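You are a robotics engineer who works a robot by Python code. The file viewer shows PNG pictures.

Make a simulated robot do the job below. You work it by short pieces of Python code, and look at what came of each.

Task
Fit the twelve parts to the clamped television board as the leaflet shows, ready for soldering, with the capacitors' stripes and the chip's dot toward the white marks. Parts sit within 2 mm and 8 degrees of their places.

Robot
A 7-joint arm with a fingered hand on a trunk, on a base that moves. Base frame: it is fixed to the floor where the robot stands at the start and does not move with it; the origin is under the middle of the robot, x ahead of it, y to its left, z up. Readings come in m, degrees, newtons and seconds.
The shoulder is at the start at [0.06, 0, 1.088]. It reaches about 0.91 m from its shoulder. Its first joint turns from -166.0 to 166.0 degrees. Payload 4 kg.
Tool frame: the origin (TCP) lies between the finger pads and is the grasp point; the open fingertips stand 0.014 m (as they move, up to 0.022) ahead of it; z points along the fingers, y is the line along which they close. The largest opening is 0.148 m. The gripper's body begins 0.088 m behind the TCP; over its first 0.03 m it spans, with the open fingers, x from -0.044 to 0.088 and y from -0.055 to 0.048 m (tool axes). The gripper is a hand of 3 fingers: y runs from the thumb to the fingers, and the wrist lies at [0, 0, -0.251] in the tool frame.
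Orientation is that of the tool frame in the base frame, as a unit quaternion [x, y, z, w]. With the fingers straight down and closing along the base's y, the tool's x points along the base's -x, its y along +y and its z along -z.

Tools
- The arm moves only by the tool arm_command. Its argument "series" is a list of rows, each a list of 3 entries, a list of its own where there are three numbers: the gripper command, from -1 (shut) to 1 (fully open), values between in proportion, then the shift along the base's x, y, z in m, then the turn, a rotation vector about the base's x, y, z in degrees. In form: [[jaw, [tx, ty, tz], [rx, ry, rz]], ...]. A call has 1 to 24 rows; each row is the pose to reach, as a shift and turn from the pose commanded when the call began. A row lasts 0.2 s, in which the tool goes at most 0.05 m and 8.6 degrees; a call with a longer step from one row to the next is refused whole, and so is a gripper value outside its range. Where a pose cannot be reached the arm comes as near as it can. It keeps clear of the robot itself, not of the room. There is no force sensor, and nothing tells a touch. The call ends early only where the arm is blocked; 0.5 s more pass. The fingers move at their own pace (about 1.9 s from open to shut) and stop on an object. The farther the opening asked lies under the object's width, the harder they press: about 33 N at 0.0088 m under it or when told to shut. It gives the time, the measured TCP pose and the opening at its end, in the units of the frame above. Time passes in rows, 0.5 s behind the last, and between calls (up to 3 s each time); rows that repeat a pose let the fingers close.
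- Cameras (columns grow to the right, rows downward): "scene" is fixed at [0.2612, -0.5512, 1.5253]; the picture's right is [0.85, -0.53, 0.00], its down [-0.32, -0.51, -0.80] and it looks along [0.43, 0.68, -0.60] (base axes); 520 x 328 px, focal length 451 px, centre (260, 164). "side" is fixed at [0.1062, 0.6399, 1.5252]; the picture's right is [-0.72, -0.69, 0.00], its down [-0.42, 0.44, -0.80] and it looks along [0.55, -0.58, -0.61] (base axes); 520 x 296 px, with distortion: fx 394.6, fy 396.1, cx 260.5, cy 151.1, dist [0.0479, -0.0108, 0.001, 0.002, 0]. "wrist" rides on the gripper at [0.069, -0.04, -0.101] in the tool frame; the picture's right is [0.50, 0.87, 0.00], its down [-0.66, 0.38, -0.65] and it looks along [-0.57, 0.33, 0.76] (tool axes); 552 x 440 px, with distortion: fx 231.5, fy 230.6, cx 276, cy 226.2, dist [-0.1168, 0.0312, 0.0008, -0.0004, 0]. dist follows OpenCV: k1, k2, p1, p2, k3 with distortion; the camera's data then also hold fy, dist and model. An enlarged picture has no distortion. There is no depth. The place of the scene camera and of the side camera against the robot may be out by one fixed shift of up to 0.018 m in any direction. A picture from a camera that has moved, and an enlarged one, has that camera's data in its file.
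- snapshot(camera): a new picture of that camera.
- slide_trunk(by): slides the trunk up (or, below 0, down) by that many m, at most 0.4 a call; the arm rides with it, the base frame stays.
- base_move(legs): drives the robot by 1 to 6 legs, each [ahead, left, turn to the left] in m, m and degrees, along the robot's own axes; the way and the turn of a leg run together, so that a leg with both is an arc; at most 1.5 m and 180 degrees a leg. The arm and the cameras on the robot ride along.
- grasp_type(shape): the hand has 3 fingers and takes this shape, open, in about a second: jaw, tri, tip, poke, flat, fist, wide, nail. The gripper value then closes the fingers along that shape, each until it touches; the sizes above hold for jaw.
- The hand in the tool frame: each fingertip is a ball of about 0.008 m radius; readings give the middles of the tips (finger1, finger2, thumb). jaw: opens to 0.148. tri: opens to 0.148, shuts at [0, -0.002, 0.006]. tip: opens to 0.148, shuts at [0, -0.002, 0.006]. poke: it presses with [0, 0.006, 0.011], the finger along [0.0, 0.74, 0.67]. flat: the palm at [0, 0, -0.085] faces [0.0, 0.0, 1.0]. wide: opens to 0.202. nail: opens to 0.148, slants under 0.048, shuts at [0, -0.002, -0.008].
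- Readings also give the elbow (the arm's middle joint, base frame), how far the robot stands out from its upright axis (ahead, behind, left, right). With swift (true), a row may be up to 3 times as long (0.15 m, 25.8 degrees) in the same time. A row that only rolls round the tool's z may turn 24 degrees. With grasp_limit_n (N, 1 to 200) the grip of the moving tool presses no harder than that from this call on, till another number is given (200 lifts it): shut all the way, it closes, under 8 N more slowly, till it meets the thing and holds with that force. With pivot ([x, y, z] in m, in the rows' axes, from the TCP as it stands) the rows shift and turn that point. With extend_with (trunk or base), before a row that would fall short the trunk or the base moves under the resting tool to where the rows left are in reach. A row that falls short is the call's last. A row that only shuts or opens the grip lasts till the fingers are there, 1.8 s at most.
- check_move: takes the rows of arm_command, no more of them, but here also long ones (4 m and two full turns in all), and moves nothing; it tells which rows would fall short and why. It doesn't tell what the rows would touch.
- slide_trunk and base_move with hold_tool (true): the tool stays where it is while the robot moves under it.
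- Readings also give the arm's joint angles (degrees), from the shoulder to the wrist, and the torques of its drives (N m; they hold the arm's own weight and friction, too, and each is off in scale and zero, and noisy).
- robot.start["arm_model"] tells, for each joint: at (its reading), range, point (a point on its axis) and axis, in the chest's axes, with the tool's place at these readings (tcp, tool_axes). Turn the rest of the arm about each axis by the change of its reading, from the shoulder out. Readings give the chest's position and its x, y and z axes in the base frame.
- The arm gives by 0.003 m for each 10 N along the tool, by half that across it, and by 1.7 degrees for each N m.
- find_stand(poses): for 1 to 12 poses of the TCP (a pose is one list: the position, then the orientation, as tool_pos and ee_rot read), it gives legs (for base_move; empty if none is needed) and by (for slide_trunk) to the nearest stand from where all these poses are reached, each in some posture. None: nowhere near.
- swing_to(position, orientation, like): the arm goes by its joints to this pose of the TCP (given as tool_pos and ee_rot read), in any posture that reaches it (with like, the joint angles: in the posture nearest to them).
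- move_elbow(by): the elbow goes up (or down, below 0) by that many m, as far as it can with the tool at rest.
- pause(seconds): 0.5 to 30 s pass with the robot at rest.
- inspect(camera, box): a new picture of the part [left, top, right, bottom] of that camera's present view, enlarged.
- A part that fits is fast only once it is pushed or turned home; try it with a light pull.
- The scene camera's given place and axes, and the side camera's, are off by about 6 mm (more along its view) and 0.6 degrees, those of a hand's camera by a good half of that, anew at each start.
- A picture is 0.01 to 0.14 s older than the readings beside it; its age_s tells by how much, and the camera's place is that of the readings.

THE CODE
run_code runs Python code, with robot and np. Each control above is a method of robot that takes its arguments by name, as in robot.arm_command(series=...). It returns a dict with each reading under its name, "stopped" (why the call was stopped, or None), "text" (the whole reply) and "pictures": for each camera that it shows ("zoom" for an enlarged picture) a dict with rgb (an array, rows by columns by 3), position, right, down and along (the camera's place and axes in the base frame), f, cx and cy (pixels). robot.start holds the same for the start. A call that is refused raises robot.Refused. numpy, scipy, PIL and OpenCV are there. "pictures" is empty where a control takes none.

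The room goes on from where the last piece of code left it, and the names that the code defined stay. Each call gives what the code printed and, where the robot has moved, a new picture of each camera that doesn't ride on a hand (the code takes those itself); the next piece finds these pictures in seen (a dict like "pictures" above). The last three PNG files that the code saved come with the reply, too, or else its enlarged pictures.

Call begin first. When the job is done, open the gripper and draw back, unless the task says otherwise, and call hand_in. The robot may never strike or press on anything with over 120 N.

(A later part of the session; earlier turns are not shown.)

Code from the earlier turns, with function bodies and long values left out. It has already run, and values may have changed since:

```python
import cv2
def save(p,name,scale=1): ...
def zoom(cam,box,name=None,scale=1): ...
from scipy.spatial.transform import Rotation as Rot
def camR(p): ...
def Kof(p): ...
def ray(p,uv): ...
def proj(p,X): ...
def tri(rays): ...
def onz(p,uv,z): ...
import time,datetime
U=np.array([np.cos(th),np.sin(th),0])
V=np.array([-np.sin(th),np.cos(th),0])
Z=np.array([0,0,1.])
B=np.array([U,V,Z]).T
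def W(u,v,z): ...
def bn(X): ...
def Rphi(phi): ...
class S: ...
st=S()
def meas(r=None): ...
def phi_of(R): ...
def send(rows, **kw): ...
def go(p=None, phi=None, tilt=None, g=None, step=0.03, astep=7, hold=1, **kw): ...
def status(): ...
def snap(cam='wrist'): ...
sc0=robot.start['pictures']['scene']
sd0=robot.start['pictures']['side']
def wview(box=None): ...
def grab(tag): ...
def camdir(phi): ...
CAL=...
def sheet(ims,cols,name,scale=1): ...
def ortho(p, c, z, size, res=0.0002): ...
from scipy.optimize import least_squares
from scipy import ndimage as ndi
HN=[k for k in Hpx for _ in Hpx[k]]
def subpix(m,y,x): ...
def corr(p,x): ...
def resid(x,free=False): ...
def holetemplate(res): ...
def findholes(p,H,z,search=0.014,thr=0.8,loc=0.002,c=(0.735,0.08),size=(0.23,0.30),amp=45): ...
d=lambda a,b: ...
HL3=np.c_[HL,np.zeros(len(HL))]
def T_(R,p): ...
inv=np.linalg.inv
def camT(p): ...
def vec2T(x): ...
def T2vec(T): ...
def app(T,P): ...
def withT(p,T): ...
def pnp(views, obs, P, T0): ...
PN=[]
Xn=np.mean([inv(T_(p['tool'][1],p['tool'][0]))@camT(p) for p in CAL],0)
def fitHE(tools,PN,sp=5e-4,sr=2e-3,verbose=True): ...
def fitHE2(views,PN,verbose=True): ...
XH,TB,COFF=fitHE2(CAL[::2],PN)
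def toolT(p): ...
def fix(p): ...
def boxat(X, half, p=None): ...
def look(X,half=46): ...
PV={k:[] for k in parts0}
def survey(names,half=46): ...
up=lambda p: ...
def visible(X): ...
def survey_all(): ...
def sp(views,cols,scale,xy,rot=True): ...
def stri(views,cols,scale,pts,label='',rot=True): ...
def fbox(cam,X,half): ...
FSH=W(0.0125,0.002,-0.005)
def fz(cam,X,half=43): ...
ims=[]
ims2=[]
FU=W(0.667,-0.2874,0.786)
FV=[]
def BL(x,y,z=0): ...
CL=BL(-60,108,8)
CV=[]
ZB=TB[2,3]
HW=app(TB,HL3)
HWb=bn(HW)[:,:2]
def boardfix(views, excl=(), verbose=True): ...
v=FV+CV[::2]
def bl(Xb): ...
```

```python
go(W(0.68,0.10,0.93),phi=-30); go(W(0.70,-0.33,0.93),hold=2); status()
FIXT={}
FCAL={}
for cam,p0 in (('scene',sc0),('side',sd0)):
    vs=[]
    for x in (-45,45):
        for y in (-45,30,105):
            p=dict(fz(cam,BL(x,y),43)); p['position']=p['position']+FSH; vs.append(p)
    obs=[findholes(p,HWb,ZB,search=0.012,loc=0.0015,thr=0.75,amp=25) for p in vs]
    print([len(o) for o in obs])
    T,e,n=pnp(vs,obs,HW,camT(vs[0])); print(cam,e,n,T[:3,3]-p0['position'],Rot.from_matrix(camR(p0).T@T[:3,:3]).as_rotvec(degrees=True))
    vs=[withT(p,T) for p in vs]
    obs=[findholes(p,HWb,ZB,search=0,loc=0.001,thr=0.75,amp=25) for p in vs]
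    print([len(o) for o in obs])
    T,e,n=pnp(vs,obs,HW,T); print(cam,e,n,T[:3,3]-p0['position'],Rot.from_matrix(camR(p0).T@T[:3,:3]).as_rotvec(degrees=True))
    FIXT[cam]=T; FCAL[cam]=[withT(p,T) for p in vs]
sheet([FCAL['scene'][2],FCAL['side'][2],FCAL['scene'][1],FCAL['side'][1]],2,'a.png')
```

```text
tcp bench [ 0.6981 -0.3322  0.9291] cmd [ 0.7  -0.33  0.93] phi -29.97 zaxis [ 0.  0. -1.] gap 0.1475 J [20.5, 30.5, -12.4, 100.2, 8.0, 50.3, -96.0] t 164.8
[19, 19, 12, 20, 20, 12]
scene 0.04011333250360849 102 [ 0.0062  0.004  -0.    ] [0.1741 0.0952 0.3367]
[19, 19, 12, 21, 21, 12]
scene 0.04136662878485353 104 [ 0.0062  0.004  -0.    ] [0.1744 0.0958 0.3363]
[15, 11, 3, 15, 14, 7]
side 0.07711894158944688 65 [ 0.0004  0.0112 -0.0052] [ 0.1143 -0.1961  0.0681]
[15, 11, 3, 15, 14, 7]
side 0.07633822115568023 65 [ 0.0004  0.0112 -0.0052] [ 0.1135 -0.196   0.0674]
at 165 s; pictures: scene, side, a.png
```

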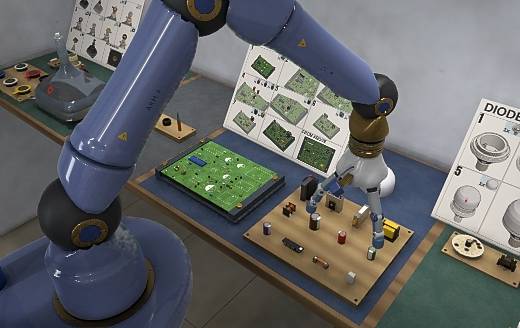

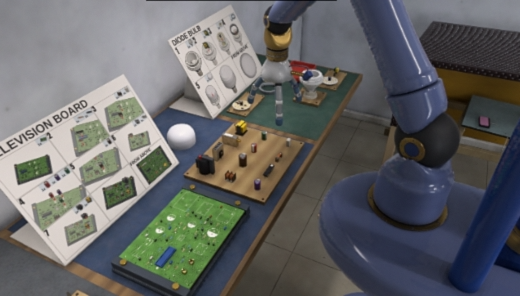

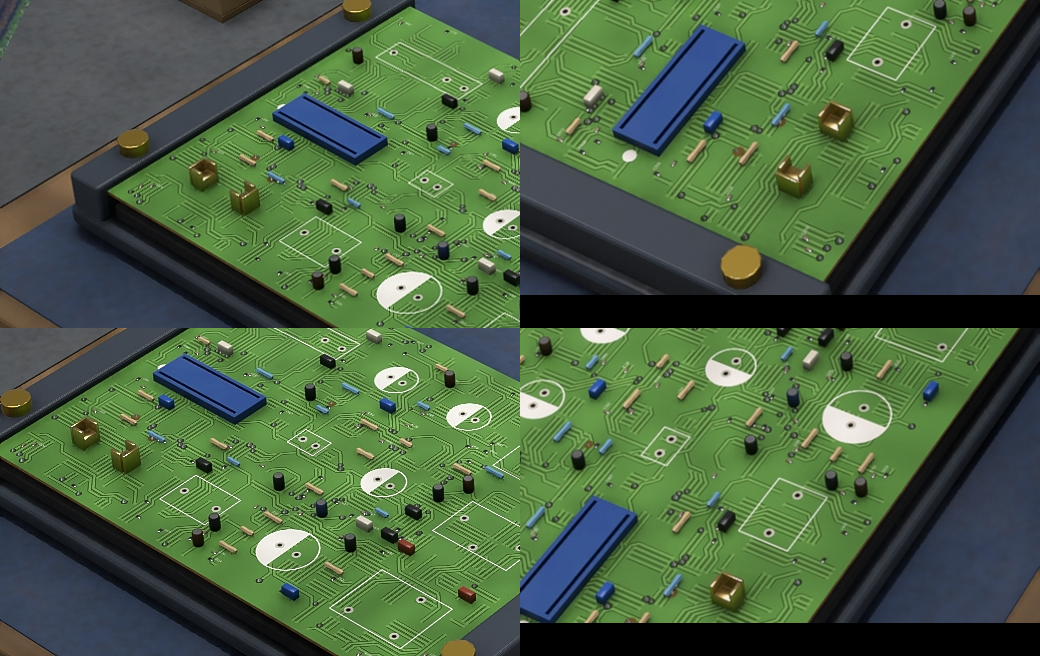

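```python
def fzz(cam,X,half=43):
    p0=sc0 if cam=='scene' else sd0
    uv=proj(withT(p0,FIXT[cam]),X)[0]; Hh=p0['rgb'].shape[0]; hh=half*Hh/520
    cx=np.clip(uv[0],half,520-half); cy=np.clip(uv[1],hh,Hh-hh)
    p=robot.inspect(camera=cam,box=[round(cx-half),round(cy-hh),round(cx+half),round(cy+hh)])['pictures']['zoom']
    p=withT(p,FIXT[cam]); p['cam']=cam; return p
# ---- models, in mm ----
def box(c,h,edges=True): return dict(t='box',c=np.array(c,float),h=np.array(h,float),e=edges)
def cyl(c,ax,r,hl,rims=(1,1),sil=True): return dict(t='cyl',c=np.array(c,float),ax=ax,r=r,hl=hl,rims=rims,sil=sil)
def circ(c,ax,r): return dict(t='circ',c=np.array(c,float),ax=ax,r=r)
def seg(a,b,n=None): return dict(t='seg',a=np.array(a,float),b=np.array(b,float),n=n)
E3=np.eye(3)
def samples(M,C,N=14):
    # C: camera centre in part frame (mm). gives points, tangents, keep flags (fixed count)
    P=[];Tn=[];K=[]
    s=(np.arange(N)+0.5)/N
    for m in M:
        if m['t']=='box' and m['e']:
            for a in range(3):
                b,c=(a+1)%3,(a+2)%3
                n=N if m['h'][a]>3.5 else 3
                ss=((np.arange(n)+0.5)/n*2-1)*0.88
                for sb in(-1,1):
                    for sc in(-1,1):
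                        q=m['c']+sb*m['h'][b]*E3[b]+sc*m['h'][c]*E3[c]
                        vb=(C-q)[b]*sb>0; vc=(C-q)[c]*sc>0
                        ok=(vb!=vc) if m['e']=='sil' else (vb or vc)
                        P.append(q+np.outer(ss*m['h'][a],E3[a])); Tn.append(np.tile(E3[a],(n,1))); K.append(np.full(n,ok))
        elif m['t'] in('cyl','circ'):
            a=m['ax']; e1,e2=E3[(a+1)%3],E3[(a+2)%3]; t=np.arange(40)*2*np.pi/40
            rad=np.outer(np.cos(t),e1)+np.outer(np.sin(t),e2); tan=np.outer(-np.sin(t),e1)+np.outer(np.cos(t),e2)
            if m['t']=='circ': P.append(m['c']+m['r']*rad); Tn.append(tan); K.append(np.ones(40,bool)); continue
            for sg,on in zip((-1,1),m['rims']):
                if on:
                    q=m['c']+sg*m['hl']*E3[a]+m['r']*rad; k=np.ones(40,bool)
                    if on=='sil': k=(((C-q)*rad).sum(1)>0)!=((C-q)[:,a]*sg>0)
                    P.append(q); Tn.append(tan); K.append(k)
            if m['sil']:
                d=C-m['c']; ph=np.arctan2(d@e2,d@e1); dl=np.arccos(m['r']/np.hypot(d@e1,d@e2))
                for sg in(-1,1):
                    q=m['c']+m['r']*(np.cos(ph+sg*dl)*e1+np.sin(ph+sg*dl)*e2)
                    P.append(q+np.outer((s*2-1)*0.9*m['hl'],E3[a])); Tn.append(np.tile(E3[a],(N,1))); K.append(np.ones(N,bool))
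        elif m['t']=='seg':
            d=m['b']-m['a']; n=m.get('N',N); ss=(np.arange(n)+0.5)/n
            P.append(m['a']+np.outer(ss,d)); Tn.append(np.tile(d/np.linalg.norm(d),(n,1))); K.append(np.full(n,True if m['n'] is None else (C-m['a'])@np.array(m['n'])>0))
    return np.concatenate(P),np.concatenate(Tn),np.concatenate(K)
def hidden(M,C,P,eps=0.12):
    d=C-P; d/=np.linalg.norm(d,axis=1,keepdims=True); ts=np.r_[np.arange(0.3,8,0.3),np.arange(8,70,0.8)]
    Q=P[:,None]+d[:,None]*ts[None,:,None]; hid=np.zeros(len(P),bool)
    for m in M:
        if m['t']=='box': hid|=(np.abs(Q-m['c'])<m['h']-eps).all(2).any(1)
        elif m['t']=='cyl':
            q=Q-m['c']; a=m['ax']; hid|=((np.abs(q[...,a])<m['hl']-eps)&(np.hypot(q[...,(a+1)%3],q[...,(a+2)%3])<m['r']-eps)).any(1)
    return hid
def capshid(caps,Cw,Pw):
    hid=np.zeros(len(Pw),bool)
    if not caps: return hid
    d=Cw-Pw; d/=np.linalg.norm(d,axis=1,keepdims=True); ts=np.arange(0.0,0.11,0.002)
    Q=Pw[:,None]+d[:,None]*ts[None,:,None]
    for a,b,r_ in caps:
        e=b-a; s=np.clip(((Q-a)@e)/(e@e),0,1); hid|=(np.linalg.norm(Q-a-s[...,None]*e,axis=2)<r_).any(1)
    return hid
def fastproj(p,Pw):
    Xc=(Pw-p['position'])@np.array([p['right'],p['down'],p['along']]).T
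    return np.c_[Xc[:,0]/Xc[:,2]*p['f']+p['cx'],Xc[:,1]/Xc[:,2]*p.get('fy',p['f'])+p['cy']]
def vis_samples(M,T,p,Tpart=None):
    C=app(inv(T),p['position'])*1000; P,Tn,K=samples(M,C); K=K&~hidden(M,C,P)
    Pw=app(T,P*1e-3); K&=~capshid(p.get('caps'),p['position'],Pw)
    uv=fastproj(p,Pw); h,w_=p['rgb'].shape[:2]; K&=(uv[:,0]>4)&(uv[:,0]<w_-5)&(uv[:,1]>4)&(uv[:,1]<h-5)
    t=fastproj(p,app(T,(P+0.1*Tn)*1e-3))-uv; t/=np.linalg.norm(t,axis=1,keepdims=True)+1e-12
    return K,uv,np.c_[-t[:,1],t[:,0]],Pw
def edgesearch(p,uv,nr,rng,thr=5):
    if 'f32' not in p: p['f32']=cv2.GaussianBlur(np.sqrt(p['rgb'].astype('f4')/255)*255,(0,0),0.7)
    s=np.arange(-rng-1,rng+1.01,0.25); tg=np.c_[nr[:,1],-nr[:,0]]; I=0
    for o in(-1.5,0,1.5):
        q=uv[:,None]+nr[:,None]*s[None,:,None]+tg[:,None]*o
        I=I+cv2.remap(p['f32'],q[...,0].astype('f4'),q[...,1].astype('f4'),cv2.INTER_LINEAR,borderMode=cv2.BORDER_REPLICATE)/3
    G=np.linalg.norm(I[:,4:]-I[:,:-4],axis=2); s=s[2:-2]; G=ndi.gaussian_filter1d(G,1.5,axis=1)
    pk=np.zeros_like(G,bool); pk[:,1:-1]=(G[:,1:-1]>=G[:,2:])&(G[:,1:-1]>G[:,:-2])
    sc=np.sqrt(G)*pk*np.exp(-0.5*(s/(0.8*rng))**2); k=sc.argmax(1); i=np.arange(len(k))
    return s[k],(G[i,k]>thr)&(sc[i,k]>0)
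def fitmodel(mf,dims,T0,views,free=(),dof=(0,1,2,3,4,5),ranges=(1.5,1.0,0.6,0.4,0.3),camfree=0,prior=(3e-3,0.1),verbose=True,Tprior=None):
    dims=dict(dims); T=T0.copy(); views=[dict(p) for p in views]; nd=len(dof); d0=dict(dims)
    fi=[i for i,p in enumerate(views) if camfree and not p.get('exact',False) and 'cam' not in p]
    x=np.zeros(nd+len(free)+3*len(fi)); base=[p['position'].copy() for p in views]
    def unpack(x):
        v=np.zeros(6); v[list(dof)]=x[:nd]; D=dict(d0)
        for j,k in enumerate(free): D[k]=d0[k]+x[nd+j]*1000
        for j,i in enumerate(fi): views[i]['position']=base[i]+x[nd+len(free)+3*j:][:3]
        return T0@vec2T(v),D,v
    for rg in ranges:
        T,D,_=unpack(x); M=mf(D); ms=[]
        for p in views:
            K,uv,nr,Pw=vis_samples(M,T,p); pxmm=p['f']*1e-3/np.linalg.norm(T[:3,3]-p['position'])
            if K.sum()==0: ms.append(None); continue
            s,ok=edgesearch(p,uv[K],nr[K],max(1.5,rg*pxmm)); I=np.where(K)[0][ok]
            ms.append((I,uv[I]+nr[I]*s[ok][:,None],nr[I],np.hypot(0.35,0.06*pxmm),pxmm))
        def f(x):
            T,D,v=unpack(x); M=mf(D); out=[]
            for p,m in zip(views,ms):
                if m is None: continue
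                P=samples(M,app(inv(T),p['position'])*1000)[0][m[0]]
                out.append(((fastproj(p,app(T,P*1e-3))-m[1])*m[2]).sum(1)/m[3])
            return np.concatenate(out)
        def g(x):
            r_=f(x); k=max(1.5,rg*4); r_=np.sign(r_)*k*np.sqrt(np.log1p((r_/k)**2))*0.4
            _,_,v=unpack(x)
            return np.r_[r_,v[:3]/prior[0],v[3:]/prior[1],x[nd:nd+len(free)]/2e-3,x[nd+len(free):]/(camfree or 1)]
        s=least_squares(g,x,x_scale=1e-3,diff_step=None,max_nfev=15); x=s.x
    T,D,v=unpack(x); r_=f(x); sig=np.sqrt(np.diag(inv(s.jac.T@s.jac)))
    if verbose:
        print('fit n',[0 if m is None else len(m[0]) for m in ms],'med %.2f'%np.median(abs(r_)),'pos',(bn(T[:3,3])*1000).round(2),'rot',Rot.from_matrix(B.T@T[:3,:3]).as_euler('xyz',degrees=True).round(2),'sig',(sig[:nd]*1000).round(2),{k:round(D[k],2) for k in free})
    return T,D,views
def overlay(M,T,p,scale=1,crop=None,rot=None):
    K,uv,nr,Pw=vis_samples(M,T,p); im=p['rgb']; c=fastproj(p,T[:3,3][None])[0]; x0=y0=0
    if crop:
        c=(uv[K].min(0)+uv[K].max(0))/2 if K.any() else c
        pxmm=p['f']*1e-3/np.linalg.norm(T[:3,3]-p['position']); scale=crop[1]/(crop[0]*pxmm); n=crop[1]
        A=np.array([[scale,0,n/2-c[0]*scale],[0,scale,n/2-c[1]*scale]]); im=cv2.warpAffine(im,A,(n,n),flags=cv2.INTER_CUBIC); uv=uv*scale+A[:,2]
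    else:
        im=cv2.resize(im,None,fx=scale,fy=scale,interpolation=cv2.INTER_CUBIC); uv=(uv+0.5)*scale-0.5
    im=im.copy()
    for q in uv[K]: cv2.circle(im,(int(q[0]*16),int(q[1]*16)),18,(255,0,255),-1,cv2.LINE_AA,4)
    if rot is None: rot='cam' not in p
    return np.rot90(im,2).copy() if rot else im
def TP(u,v,z,yaw=0): return T_(B@Rot.from_euler('z',yaw,degrees=True).as_matrix(),W(u,v,z)*1e-3)
MOD={};DIM={};TT={}
MOD['chip']=lambda D:[box((0,0,-D['t']/2),(D['w']/2,D['l']/2,D['t']/2),False),
   seg((D['w']/2,-D['l']/2,0),(D['w']/2,D['l']/2,0)),seg((-D['w']/2,-D['l']/2,0),(-D['w']/2,D['l']/2,0)),
   seg((-D['w']/2,D['l']/2,0),(D['w']/2,D['l']/2,0)),seg((-D['w']/2,-D['l']/2,0),(D['w']/2,-D['l']/2,0)),circ((0,D['dy'],0.1),2,D['dr'])]
DIM['chip']=dict(w=13.6,l=52,t=4,dy=21.3,dr=3.1)
MOD['fuse']=lambda D:[cyl((0,0,0),1,D['r'],D['a'],(0,0))]+[cyl((0,s*(D['a']+D['l']/2)/2,0),1,D['R'],(D['l']/2-D['a'])/2,(1,1),False) for s in(-1,1)]
DIM['fuse']=dict(r=2.9,R=3.17,a=9.6,l=32)
TF={k:[fzz(c,W(*x)) for c in('scene','side')] for k,x in [('chip',(0.667,-0.2136,0.786)),('fuse',(0.667,-0.287,0.786))]}
t0=time.time()
T,D,vs=fitmodel(MOD['chip'],DIM['chip'],TP(667.2,-213.6,786,180),PV['chip']+TF['chip'],free=('w','l','dy','dr'),dof=(0,1,2,5),camfree=7e-4); TT['chip']=T; DIM['chip']=D
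ims=[overlay(MOD['chip'](D),T,p,crop=(64,380)) for p in [vs[i] for i in(0,3,-2,-1)]]
T,D,vs=fitmodel(MOD['fuse'],DIM['fuse'],TP(666.6,-287.2,785.6),FV+PV['fuse'][:2]+TF['fuse'],free=('r','R','a','l'),dof=(0,1,2,5),camfree=7e-4); TT['fuse']=T; DIM['fuse']=D
ims+=[overlay(MOD['fuse'](D),T,p,crop=(44,380)) for p in [vs[i] for i in(0,2,-2,-1)]]
sheet(ims,4,'a.png'); print(time.time()-t0)
```

```text
fit n [78, 85, 91, 73, 96, 93, 71, 96, 96] med 0.67 pos [ 666.96 -213.2   785.37] rot [   0.      0.   -179.98] sig [0.07 0.07 0.08 1.07] {'w': np.float64(13.74), 'l': np.float64(51.96), 'dy': np.float64(21.65), 'dr': np.float64(3.18)}
fit n [124, 119, 124, 122, 132, 126, 118] med 0.75 pos [ 666.82 -287.16  784.18] rot [0.   0.   0.08] sig [0.07 0.06 0.1  1.66] {'r': np.float64(2.85), 'R': np.float64(3.19), 'a': np.float64(9.57), 'l': np.float64(32.27)}
12.965405225753784
at 165 s; pictures: a.png
```

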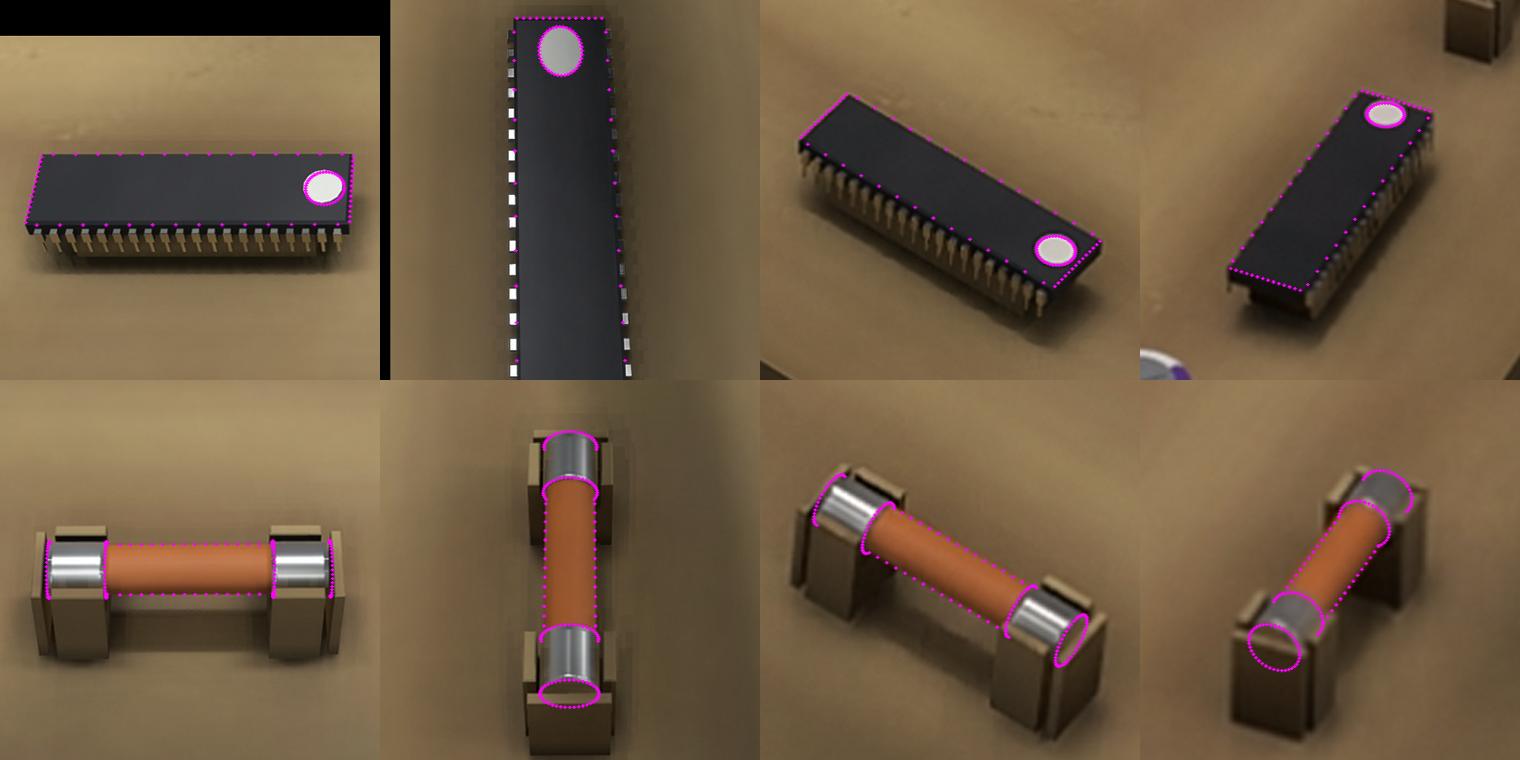

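```python
RES=0.0002; MC=bn(BL(0,20))[:2]; MS=(0.19,0.25)
calv=[withT(p,TB@PN[p['tag']]) for p in CAL]+[CV[1],CV[3],CV[5]]
def gray_hp(o):
    g=np.log(o.astype('f4').mean(2)+15); return cv2.GaussianBlur(g,(0,0),1.0)-cv2.GaussianBlur(g,(0,0),8)
st_=[];wt=[]
for p in calv:
    o=ortho(p,MC,ZB,MS,RES); val=ndi.minimum_filter(o.sum(2)>0,15)
    o=o.astype('f4'); o[~val]=np.nan; st_.append(o)
st_=np.array(st_); MAP=np.nan_to_num(np.nanmedian(st_,0)).astype('u1')
hp=np.array([np.where(np.isnan(o[...,0]),np.nan,gray_hp(np.nan_to_num(o))) for o in st_])
MHP=np.nan_to_num(np.nanmedian(hp,0)).astype('f4'); dev=np.nan_to_num(np.nanmean(abs(hp-MHP),0),nan=1)
del st_,hp
dev=ndi.uniform_filter(dev,9); bad=ndi.binary_dilation(dev>0.085,iterations=3)
PH=20; PATCH=[]
for y in range(PH+12,MHP.shape[0]-PH-12,25):
    for x in range(PH+12,MHP.shape[1]-PH-12,25):
        t=MHP[y-PH:y+PH+1,x-PH:x+PH+1]
        if bad[y-PH:y+PH+1,x-PH:x+PH+1].mean()>0.03: continue
        gy,gx=np.gradient(t); ev=np.linalg.eigvalsh([[np.mean(gx*gx),np.mean(gx*gy)],[np.mean(gx*gy),np.mean(gy*gy)]])
        if ev[0]>3e-5 and ev[0]>0.15*ev[1]: PATCH.append((y,x))
print(len(PATCH))
def mapW(y,x): return W(MC[0]-(y-(MHP.shape[0]-1)/2)*RES,MC[1]-(x-(MHP.shape[1]-1)/2)*RES,ZB)
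PW=np.array([mapW(*q) for q in PATCH])
def texobs(p,s,thr=0.72):
    o=ortho(p,MC,ZB,MS,RES); val=ndi.minimum_filter(o.sum(2)>0,2*PH+9); g=np.pad(gray_hp(o),20); out={}
    for j,(y,x) in enumerate(PATCH):
        if not val[y,x]: continue
        m=cv2.matchTemplate(g[y+20-PH-s:y+20+PH+s+1,x+20-PH-s:x+20+PH+s+1],MHP[y-PH:y+PH+1,x-PH:x+PH+1],cv2.TM_CCOEFF_NORMED)
        a,b=np.unravel_index(m.argmax(),m.shape)
        if m[a,b]<thr or a in(0,2*s) or b in(0,2*s): continue
        a,b=subpix(m,a,b); out[j]=fastproj(p,mapW(y+a-s,x+b-s)[None])[0] if 'dist' not in p else proj(p,mapW(y+a-s,x+b-s))[0]
    return out
def boardfix(views,verbose=True):
    T0=camT(views[0]); T=T0
    for s in(15,3):
        vs=[withT(p,T) for p in views]; obs=[texobs(p,s) for p in vs]
        def f(x):
            Tx=T0@vec2T(x); r_=np.concatenate([(proj(withT(p,Tx),PW[list(o)])-np.array(list(o.values()))).ravel()*443/p['f'] for p,o in zip(vs,obs) if o])
            return r_
        def g(x,k):
            r_=f(x); return np.r_[np.sign(r_)*k*np.sqrt(np.log1p((r_/k)**2))/0.2,x[:3]/2e-3,x[3:]/1.5e-3]
        x=T2vec(inv(T0)@T)
        for k in((3,0.7,0.25) if s>5 else (0.2,)): sol=least_squares(g,x,args=(k,),x_scale=1e-3); x=sol.x
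        T=T0@vec2T(x)
    r_=f(x); d=T@inv(XH); d0=T0@inv(XH)
    if verbose: print('boardfix n',len(r_)//2,'err %.3f'%np.median(abs(r_)),'tool shift mm',(bn(d[:3,3]-d0[:3,3])*1000).round(2),'rot',bn(Rot.from_matrix(d[:3,:3]@d0[:3,:3].T).as_rotvec(degrees=True)).round(2))
    return T
for k in (0,3,5):
    T=boardfix([fix(p) for p in CAL[2*k:2*k+2]]); print((T2vec(inv(TB@PN[k])@T)*1000).round(3))
im=MAP.copy()
for y,x in PATCH: cv2.circle(im,(x,y),2,(255,0,255),-1)
save(im,'a.png')
```

```text
228
boardfix n 320 err 0.359 tool shift mm [ 0. -0.  0.] rot [0. 0. 0.]
[ 0.62  -0.299  0.225 -1.366 -1.014  0.59 ]
boardfix n 305 err 0.278 tool shift mm [ 0. -0.  0.] rot [-0. -0. -0.]
[-0.035 -0.083  0.23   1.076  0.402 -1.246]
boardfix n 299 err 0.382 tool shift mm [ 0. -0.  0.] rot [-0. -0.  0.]
[-0.133  0.057  0.28   1.166 -0.33  -0.396]
at 165 s; pictures: a.png
```

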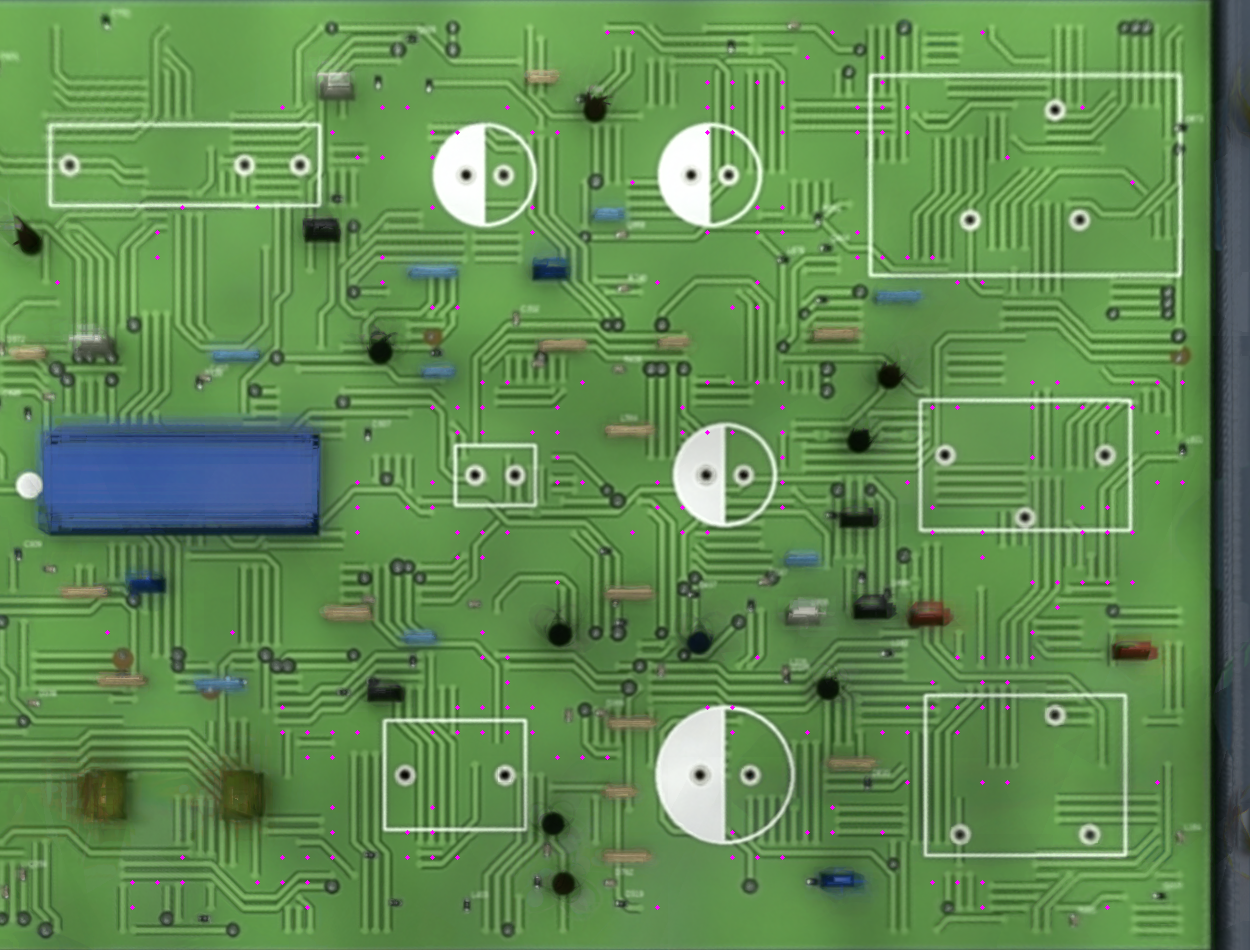

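```python
MC=bn(BL(0,30))[:2]; MS=(0.19,0.26)
st_=[]
for p in calv:
    o=ortho(p,MC,ZB,MS,RES); val=ndi.minimum_filter(o.sum(2)>0,15)
    o=o.astype('f4'); o[~val]=np.nan; st_.append(o)
st_=np.array(st_); MAP=np.nan_to_num(np.nanmedian(st_,0)).astype('u1')
hp=np.array([np.where(np.isnan(o[...,0]),np.nan,gray_hp(np.nan_to_num(o))) for o in st_])
MHP=np.nan_to_num(np.nanmedian(hp,0)).astype('f4'); dev=np.nan_to_num(np.nanpercentile(abs(hp-MHP),70,axis=0),nan=1)
del st_,hp
dev=ndi.uniform_filter(dev,9); bad=ndi.binary_dilation(dev>0.11,iterations=3)
PH=20; PATCH=[]
for y in range(PH+12,MHP.shape[0]-PH-12,22):
    for x in range(PH+32,MHP.shape[1]-PH-32,22):
        t=MHP[y-PH:y+PH+1,x-PH:x+PH+1]
        if bad[y-PH:y+PH+1,x-PH:x+PH+1].mean()>0.02: continue
        gy,gx=np.gradient(t); ev=np.linalg.eigvalsh([[np.mean(gx*gx),np.mean(gx*gy)],[np.mean(gx*gy),np.mean(gy*gy)]])
        if ev[0]>1.5e-5 and ev[0]>0.15*ev[1]: PATCH.append((y,x))
print(len(PATCH)); PW=np.array([mapW(*q) for q in PATCH])
def boardfix(views,verbose=True):
    T0=camT(views[0]); T=T0; x=np.zeros(6)
    for s in(15,3):
        vs=[withT(p,T) for p in views]; obs=[texobs(p,s) for p in vs]
        def f(x):
            Tx=T0@vec2T(x); return np.concatenate([(proj(withT(p,Tx),PW[list(o)])-np.array(list(o.values()))).ravel()*443/p['f'] for p,o in zip(vs,obs) if o])
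        def g(x,k):
            r_=f(x); return np.r_[np.sign(r_)*k*np.sqrt(np.log1p((r_/k)**2))/0.2,x[:3]/2e-3,x[3:]/1.5e-3]
        for k in((3,0.7,0.25) if s>5 else (0.2,)): sol=least_squares(g,x,args=(k,),x_scale=1e-3); x=sol.x
        T=T0@vec2T(x)
    r_=f(x); d=T@inv(XH); d0=T0@inv(XH)
    if verbose: print('boardfix n',len(r_)//2,'err %.3f'%np.median(abs(r_)),'tool shift mm',(bn(d[:3,3]-d0[:3,3])*1000).round(2),'rot',bn(Rot.from_matrix(d[:3,:3]@d0[:3,:3].T).as_rotvec(degrees=True)).round(2))
    return T
for k in (0,3,5):
    T=boardfix([fix(p) for p in CAL[2*k:2*k+2]]); print((T2vec(inv(TB@PN[k])@T)*1000).round(3))
# socket
MOD['socket']=lambda D:[box((0,0,-2),(D['w']/2,D['l']/2,2),False),seg((D['w']/2,-25,0),(D['w']/2,25,0)),seg((-D['w']/2,-25,0),(-D['w']/2,25,0)),seg((-9,D['l']/2,0),(9,D['l']/2,0)),seg((-9,-D['l']/2,0),(9,-D['l']/2,0))]
vs=[dict(calv[i],exact=True) for i in (7,9,11,13,14,15,19,21,22)]+[dict(FCAL['scene'][2],cam='scene'),dict(FCAL['side'][2],cam='side')]
T,D,vs=fitmodel(MOD['socket'],dict(w=20.5,l=54),TB@vec2T([-0.0018,0.108,0.004,0,0,0]),vs,free=('w','l'),dof=(0,1,2,5),ranges=(1,0.6,0.4,0.3))
print(T2vec(inv(TB)@T)*1000)
sheet([overlay(MOD['socket'](D),T,p,crop=(64,380)) for p in [vs[i] for i in(1,2,4,6)]],4,'a.png')
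sheet([ortho(vs[i],bn(T[:3,3])[:2],T[2,3],(0.026,0.06),0.0001) for i in (1,2,4,6)],2,'b.png')
```

```text
441
boardfix n 580 err 0.021 tool shift mm [ 0.18 -0.46  0.23] rot [-0.02  0.06  0.06]
[ 0.022 -0.061  0.018 -0.273 -0.132 -0.032]
boardfix n 524 err 0.029 tool shift mm [ 0.04 -0.02  0.3 ] rot [ 0.03 -0.05 -0.07]
[-0.01   0.019  0.022  0.127  0.009  0.093]
boardfix n 549 err 0.033 tool shift mm [0.19 0.11 0.31] rot [-0.05 -0.01 -0.01]
[ 0.041  0.075 -0.033  0.374 -0.2   -0.147]
fit n [32, 39, 26, 50, 56, 26, 56, 51, 56, 56, 55] med 0.55 pos [744.87 169.82 793.07] rot [0.   0.   0.05] sig [0.04 0.03 0.05 2.11] {'w': np.float64(20.49), 'l': np.float64(54.08)}
[ -2.0258 108.0411   4.4212   0.       0.       0.6098]
at 165 s; pictures: a.png, b.png
```

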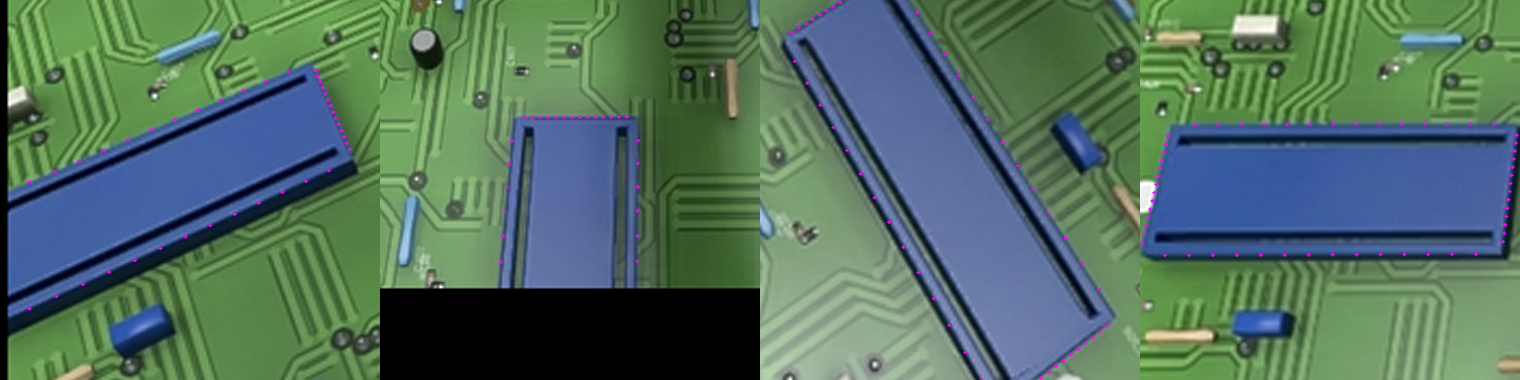

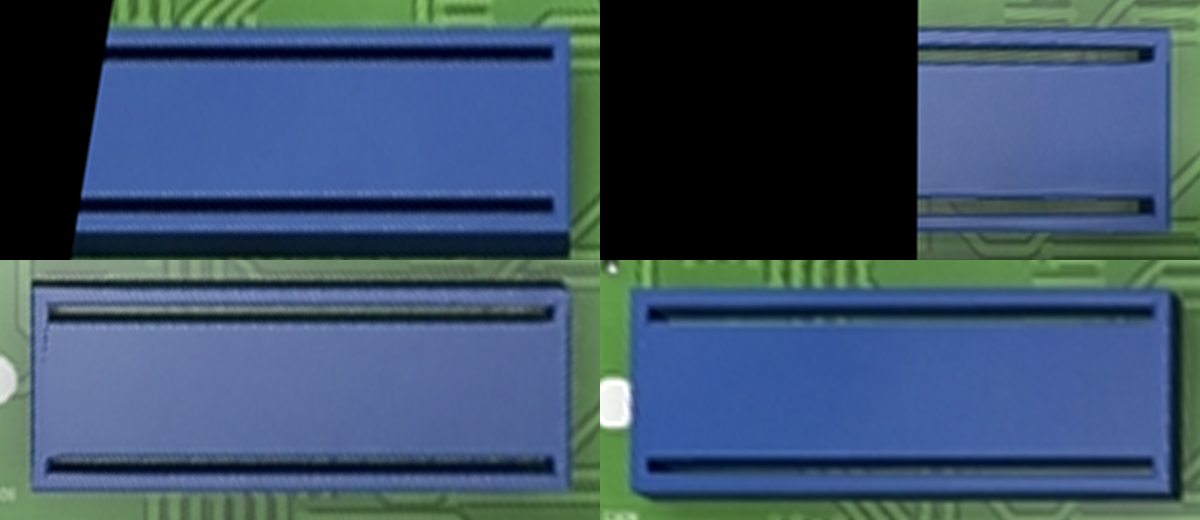

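```python
def G(gap_mm): return gap_mm/74.0-1
go(W(0.667,-0.287,0.88),phi=0,g=G(16),hold=8); r=robot.pause(seconds=1.5); print(r['finger_gap'],np.array(r['fingertips'])*1000); status()
p=fix(wview([116,130,436,385])); save(p,'a.png',2); pf=p
```

```text
0.0165 [[ 13.9   8.5   5.8]
 [-13.6   8.    5.2]
 [ -0.3 -16.4   6.3]]
tcp bench [ 0.6661 -0.2891  0.8796] cmd [ 0.667 -0.287  0.88 ] phi -0.19 zaxis [ 0.0017 -0.0023 -1.    ] gap 0.017 J [23.5, 28.8, -4.2, 113.6, 3.0, 37.5, -119.0] t 167.9
at 169 s; pictures: scene, side, a.png
```

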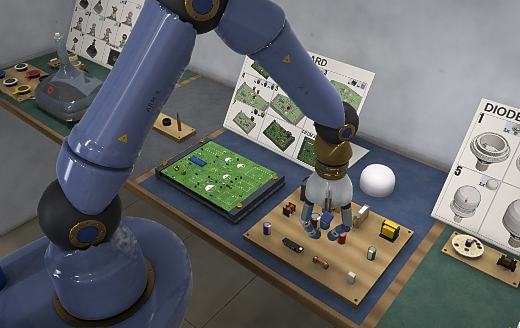

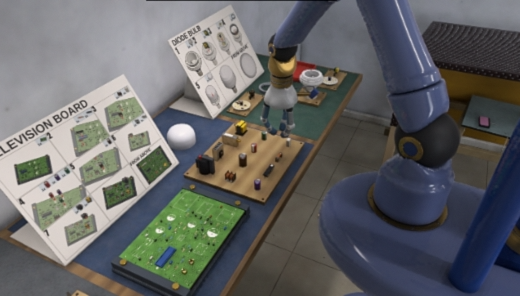

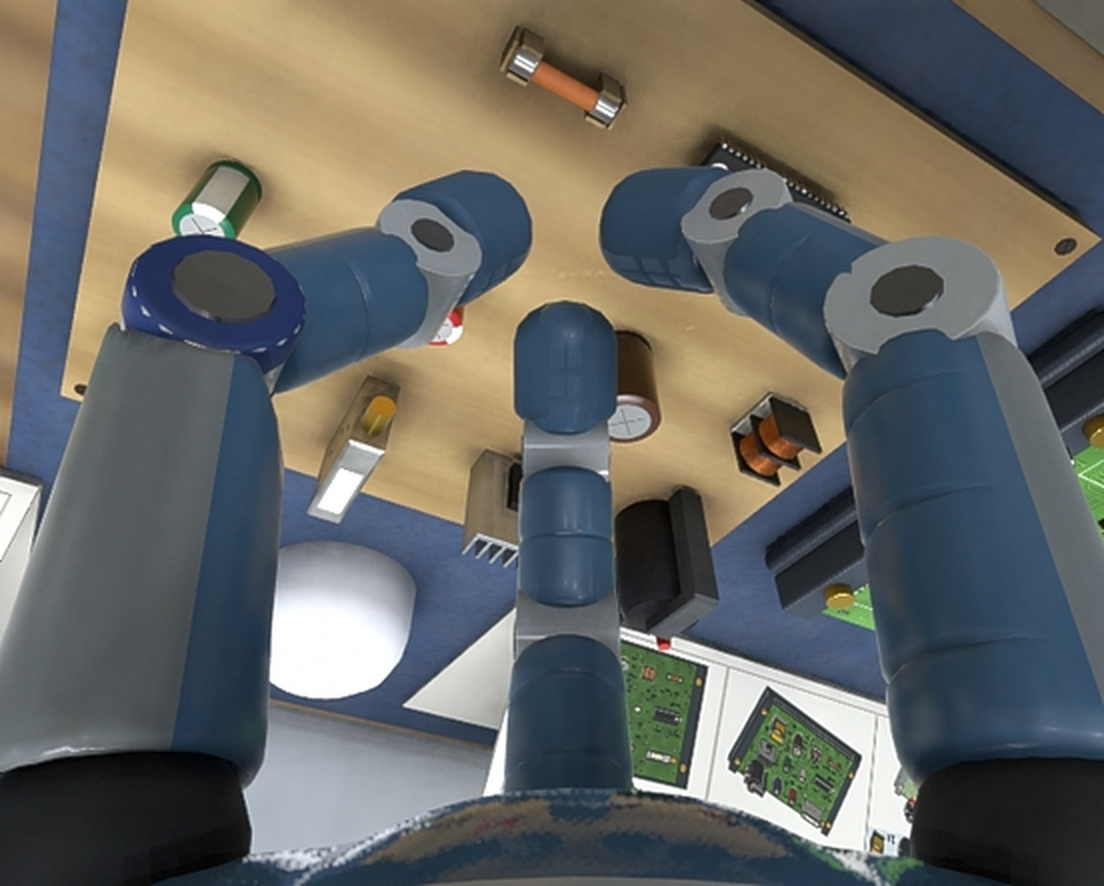

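```python
pt_=withT(pf,XH)  # camera in tool frame
FD=[np.array([np.cos(np.radians(a)),np.sin(np.radians(a)),0]) for a in(30,150,270)]
def onplane(uv,n,off):
    o,d=ray(pt_,np.array(uv)/2-0.25); return o+d*(off-o@n)/(d@n)
n1=np.array([0.5,-0.866,0]); nt=np.array([1.,0,0])
for lab,uv,n,off,e in [('f1 dip',(730,204),n1,0.0087,FD[0]),('f1 pip',(907,290),n1,0.0095,FD[0]),('th dip',(432,233),nt,0.0087,FD[2]),('th pip',(224,285),nt,0.0105,FD[2])]:
    X=onplane(uv,n,off); print(lab,X@e*1000,X[2]*1000)
im=cv2.resize(pf['rgb'],None,fx=2,fy=2,interpolation=cv2.INTER_CUBIC)
def drawball(im,p,c,r_,s,col=(255,0,255)):
    d=c-p['position']; d/=np.linalg.norm(d); a=np.cross(d,Z+0.01); a/=np.linalg.norm(a); b=np.cross(d,a); t=np.linspace(0,6.283,40)
    uv=(fastproj(p,c+r_*(np.outer(np.cos(t),a)+np.outer(np.sin(t),b)))+0.5)*s-0.5
    cv2.polylines(im,[(uv*16).astype('i4')],True,col,1,cv2.LINE_AA,4)
for e in FD: drawball(im,pt_,e*0.016+Z*0.006,0.008,2)
save(im[120:480,330:830],'a.png',2)
```

```text
f1 dip 32.30453660273407 -8.09818236583952
f1 pip 46.66455060054003 -38.72937999602742
th dip 27.610165880119727 -11.987039828917759
th pip 48.12169448411944 -39.76077295280672
at 169 s; pictures: a.png
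```

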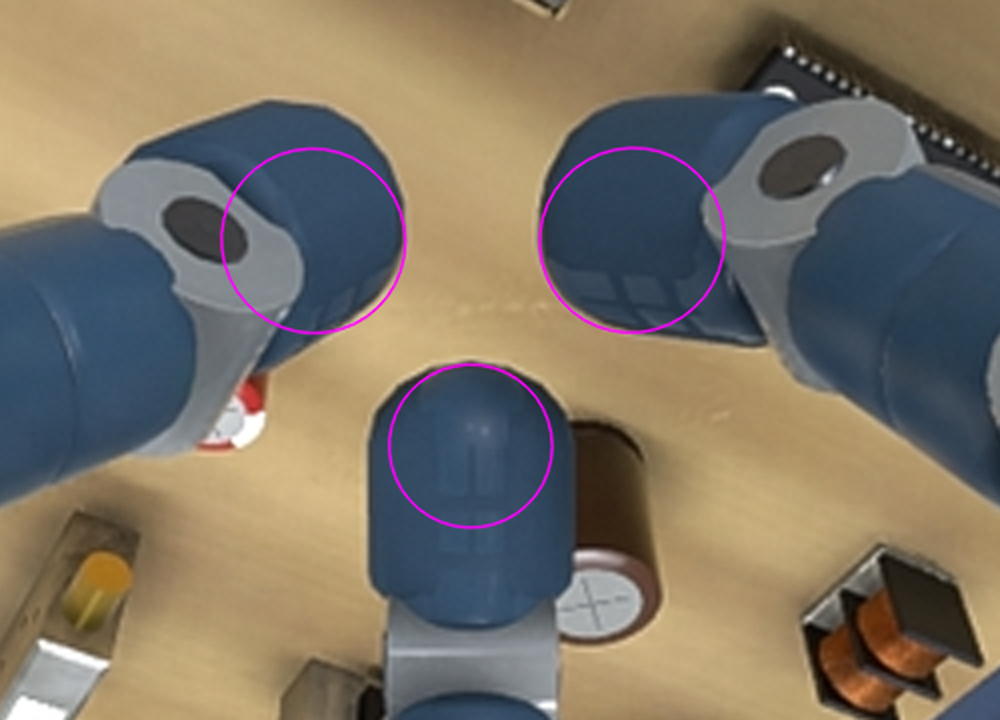

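```python
def Rof(phi,tilt): return Rot.from_rotvec(tilt,degrees=True).as_matrix()@Rphi(phi)
def fingercaps(Tt,tips=None):
    tips=np.array(st.r['fingertips']) if tips is None else tips; caps=[]
    for i,(e,tp) in enumerate(zip(FD,tips)):
        r_=tp@e; d=(0.0163,-0.0141) if i<2 else (0.0116,-0.018)
        a=tp+e*0.0012; b=tp+e*d[0]+Z*d[1]; c=e*(0.047+0.45*(r_-0.016))+Z*-0.039; dd=e*0.04+Z*-0.088
        caps+=[(app(Tt,a),app(Tt,b),0.0105),(app(Tt,b),app(Tt,c),0.0115),(app(Tt,c),app(Tt,dd),0.013)]
    caps.append((app(Tt,np.array([0,0,-0.13])),app(Tt,np.array([0,0,-0.15])),0.055))
    caps.append((app(Tt,np.array([0.075,-0.044,-0.112])),app(Tt,np.array([0.04,-0.023,-0.14])),0.018))
    return caps
def wl(X,half=60,Tc=None):
    p=look(X,half)
    if Tc is not None: p=withT(p,Tc)
    p['caps']=fingercaps(camT(p)@inv(XH))[:9]; return p
def fl(cam,X,Tt,half=43):
    p=fzz(cam,X,half); p['caps']=fingercaps(Tt); return p
tl=-U*40; Rg=Rof(0,tl); pin=np.array([0,0.0063,0.006])
Xp=TT['fuse'][:3,3]+W(0,-0.0008,0.0015)
pg=Xp-Rg@pin-COFF
print(bn(pg))
ser=[[st.g,list(pg+Z*h-st.p),list(Rot.from_matrix(Rg@st.R.T).as_rotvec(degrees=True))] for h in(0.08,0.02,0)]
print(robot.check_move(series=ser)['text'])
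go(pg+Z*0.08,tilt=tl); go(pg+Z*0.025,step=0.015,hold=3); status()
p=wl(Xp); Tt=camT(p)@inv(XH); vs=[p,fl('scene',Xp,Tt),fl('side',Xp,Tt)]
sheet([overlay(MOD['fuse'](DIM['fuse']),TT['fuse'],q) for q in vs],3,'a.png')
```

```text
[ 0.6678 -0.2898  0.7952]
every row is in reach
fingertips at the last pose, as now bent (base frame): [[0.709, -0.074, 0.785], [0.736, -0.065, 0.786], [0.728, -0.087, 0.801]]
tcp bench [ 0.6666 -0.2918  0.8205] cmd [ 0.6678 -0.2898  0.8202] phi 0.37 zaxis [ 0.0019 -0.6429 -0.7659] gap 0.0165 J [-30.3, 52.3, -41.1, 121.8, -29.8, 17.7, -59.5] t 172.5
at 173 s; pictures: scene, side, a.png
```

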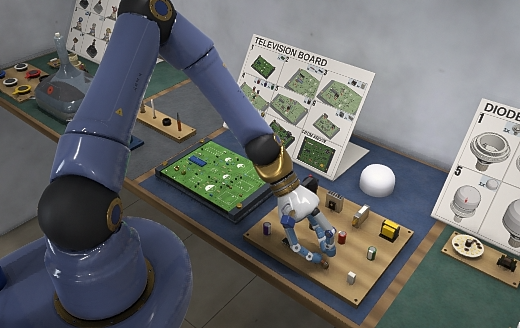

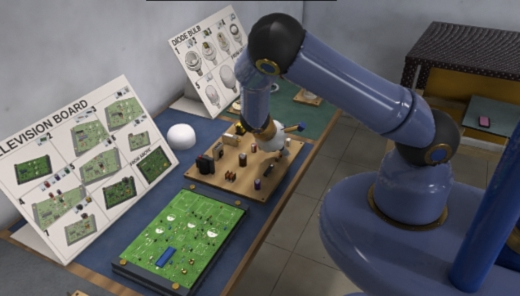

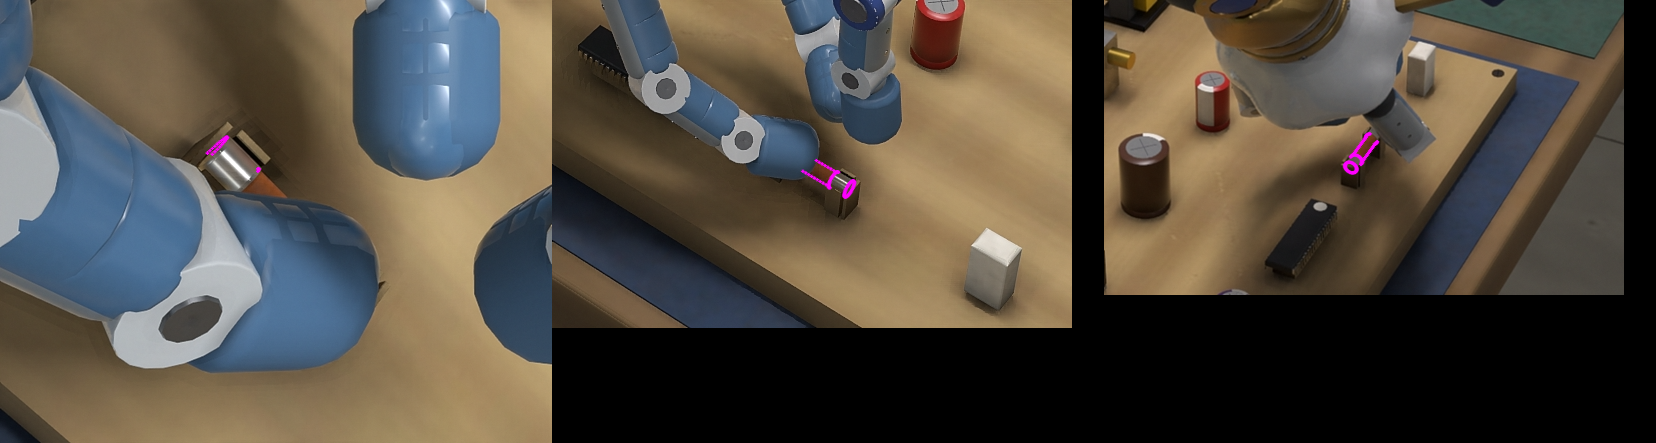

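```python
def toolT(p):
    a=camT(p)@inv(Xn); return a
def recenter(n=1):
    pass
go(pg+Z*0.011+V*0.0025,step=0.008,hold=3); status()
def seefuse(T0,dof=(0,1,2),Tc=None,ranges=(2,1.2,0.7,0.4,0.3),half=60):
    p=wl(T0[:3,3],half,Tc)
    T,D,vs=fitmodel(MOD['fuse'],DIM['fuse'],T0,[p],dof=dof,prior=(1e-3,0.1),ranges=ranges)
    Tt=camT(p)@inv(XH); print('fuse in tool',(inv(Tt)@T)[:3,3]*1000,'axis',(inv(Tt)@T)[:3,1])
    return T,p,Tt
T,p,Tt=seefuse(TT['fuse'])
print('pinch point rel fuse (bench)',bn(app(Tt,pin)-T[:3,3])*1000)
vs=[p,fl('scene',Xp,Tt)]
sheet([overlay(MOD['fuse'](DIM['fuse']),T,vs[0],1.4),overlay(MOD['fuse'](DIM['fuse']),TT['fuse'],vs[1],1.4)],2,'a.png')
```

```text
tcp bench [ 0.6679 -0.2873  0.8053] cmd [ 0.6678 -0.2873  0.8062] phi 0.37 zaxis [ 0.0019 -0.6429 -0.7659] gap 0.0165 J [-30.3, 54.6, -40.4, 121.0, -29.3, 16.7, -58.2] t 173.6
fit n [84] med 0.25 pos [ 666.93 -287.26  783.41] rot [0.   0.   0.08] sig [0.13 0.06 0.22] {}
fuse in tool [ 0.6035 13.0671 17.8688] axis [-0.0036  0.7649 -0.6441]
pinch point rel fuse (bench) [ 0.6139  2.4716 13.4366]
at 174 s; pictures: scene, side, a.png
```

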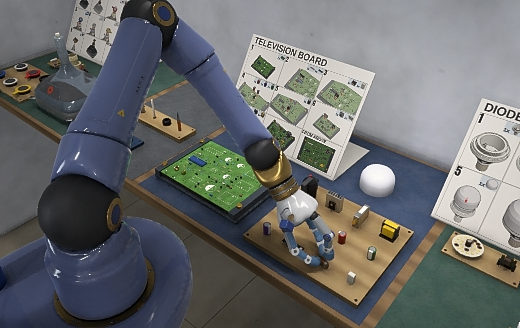

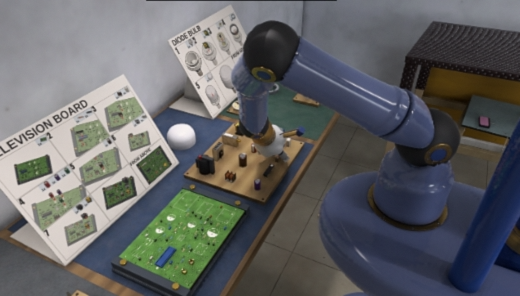

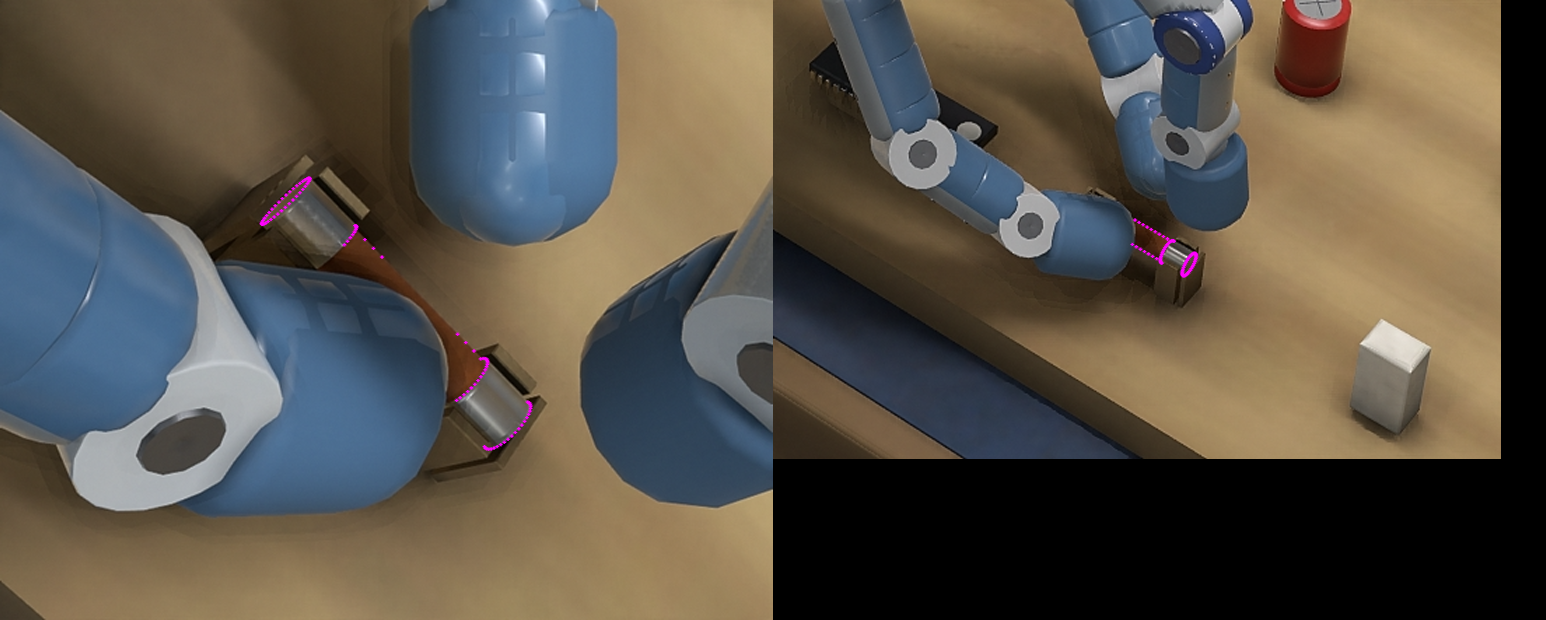

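```python
def rel(du,dv,dz,**kw): 
    kw.setdefault('hold',3); kw.setdefault('step',0.004)
    return go(st.p+W(du,dv,dz)*1e-3,**kw)
goal=np.array([0,-1.0,1.5])
e=bn(app(Tt,pin)-T[:3,3])*1000
rel(*(goal+[0,0,4.5]-e)); status()
T,p,Tt=seefuse(TT['fuse']); e=bn(app(Tt,pin)-T[:3,3])*1000; print('pinch rel',e)
rel(*(goal-e)); status()
T,p,Tt=seefuse(TT['fuse']); e=bn(app(Tt,pin)-T[:3,3])*1000; print('pinch rel',e, np.array(st.r['fingertips'])*1000)
vs=[p,fl('scene',Xp,Tt)]
sheet([overlay(MOD['fuse'](DIM['fuse']),T,vs[0],1.4),overlay(MOD['fuse'](DIM['fuse']),TT['fuse'],vs[1],1.4)],2,'a.png')
```

```text
tcp bench [ 0.6671 -0.2918  0.7975] cmd [ 0.6672 -0.2908  0.7987] phi 0.37 zaxis [ 0.0019 -0.6429 -0.7659] gap 0.0165 J [-29.8, 56.0, -40.3, 120.9, -29.3, 15.5, -57.8] t 174.9
fit n [117] med 0.43 pos [ 667.   -287.93  782.96] rot [0.   0.   0.08] sig [0.12 0.05 0.2 ] {}
fuse in tool [-0.573  11.5268  9.6052] axis [-0.0041  0.7647 -0.6443]
pinch rel [-0.5652 -1.6773  6.1247]
tcp bench [ 0.6665 -0.2897  0.7939] cmd [ 0.6678 -0.2901  0.7941] phi 0.24 zaxis [ 0.001  -0.6444 -0.7647] gap 0.0165 J [-29.8, 56.7, -40.1, 120.5, -29.1, 15.4, -57.5] t 176.0
fit n [115] med 0.39 pos [ 666.97 -287.69  783.67] rot [0.   0.   0.08] sig [0.13 0.05 0.21] {}
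fuse in tool [0.0799 7.8351 7.3204] axis [-0.0036  0.7643 -0.6449]
pinch rel [ 0.0794 -0.3213  1.9992] [[ 13.9   8.5   5.8]
 [-13.6   8.    5.2]
 [ -0.3 -16.4   6.3]]
at 176 s; pictures: scene, side, a.png
```

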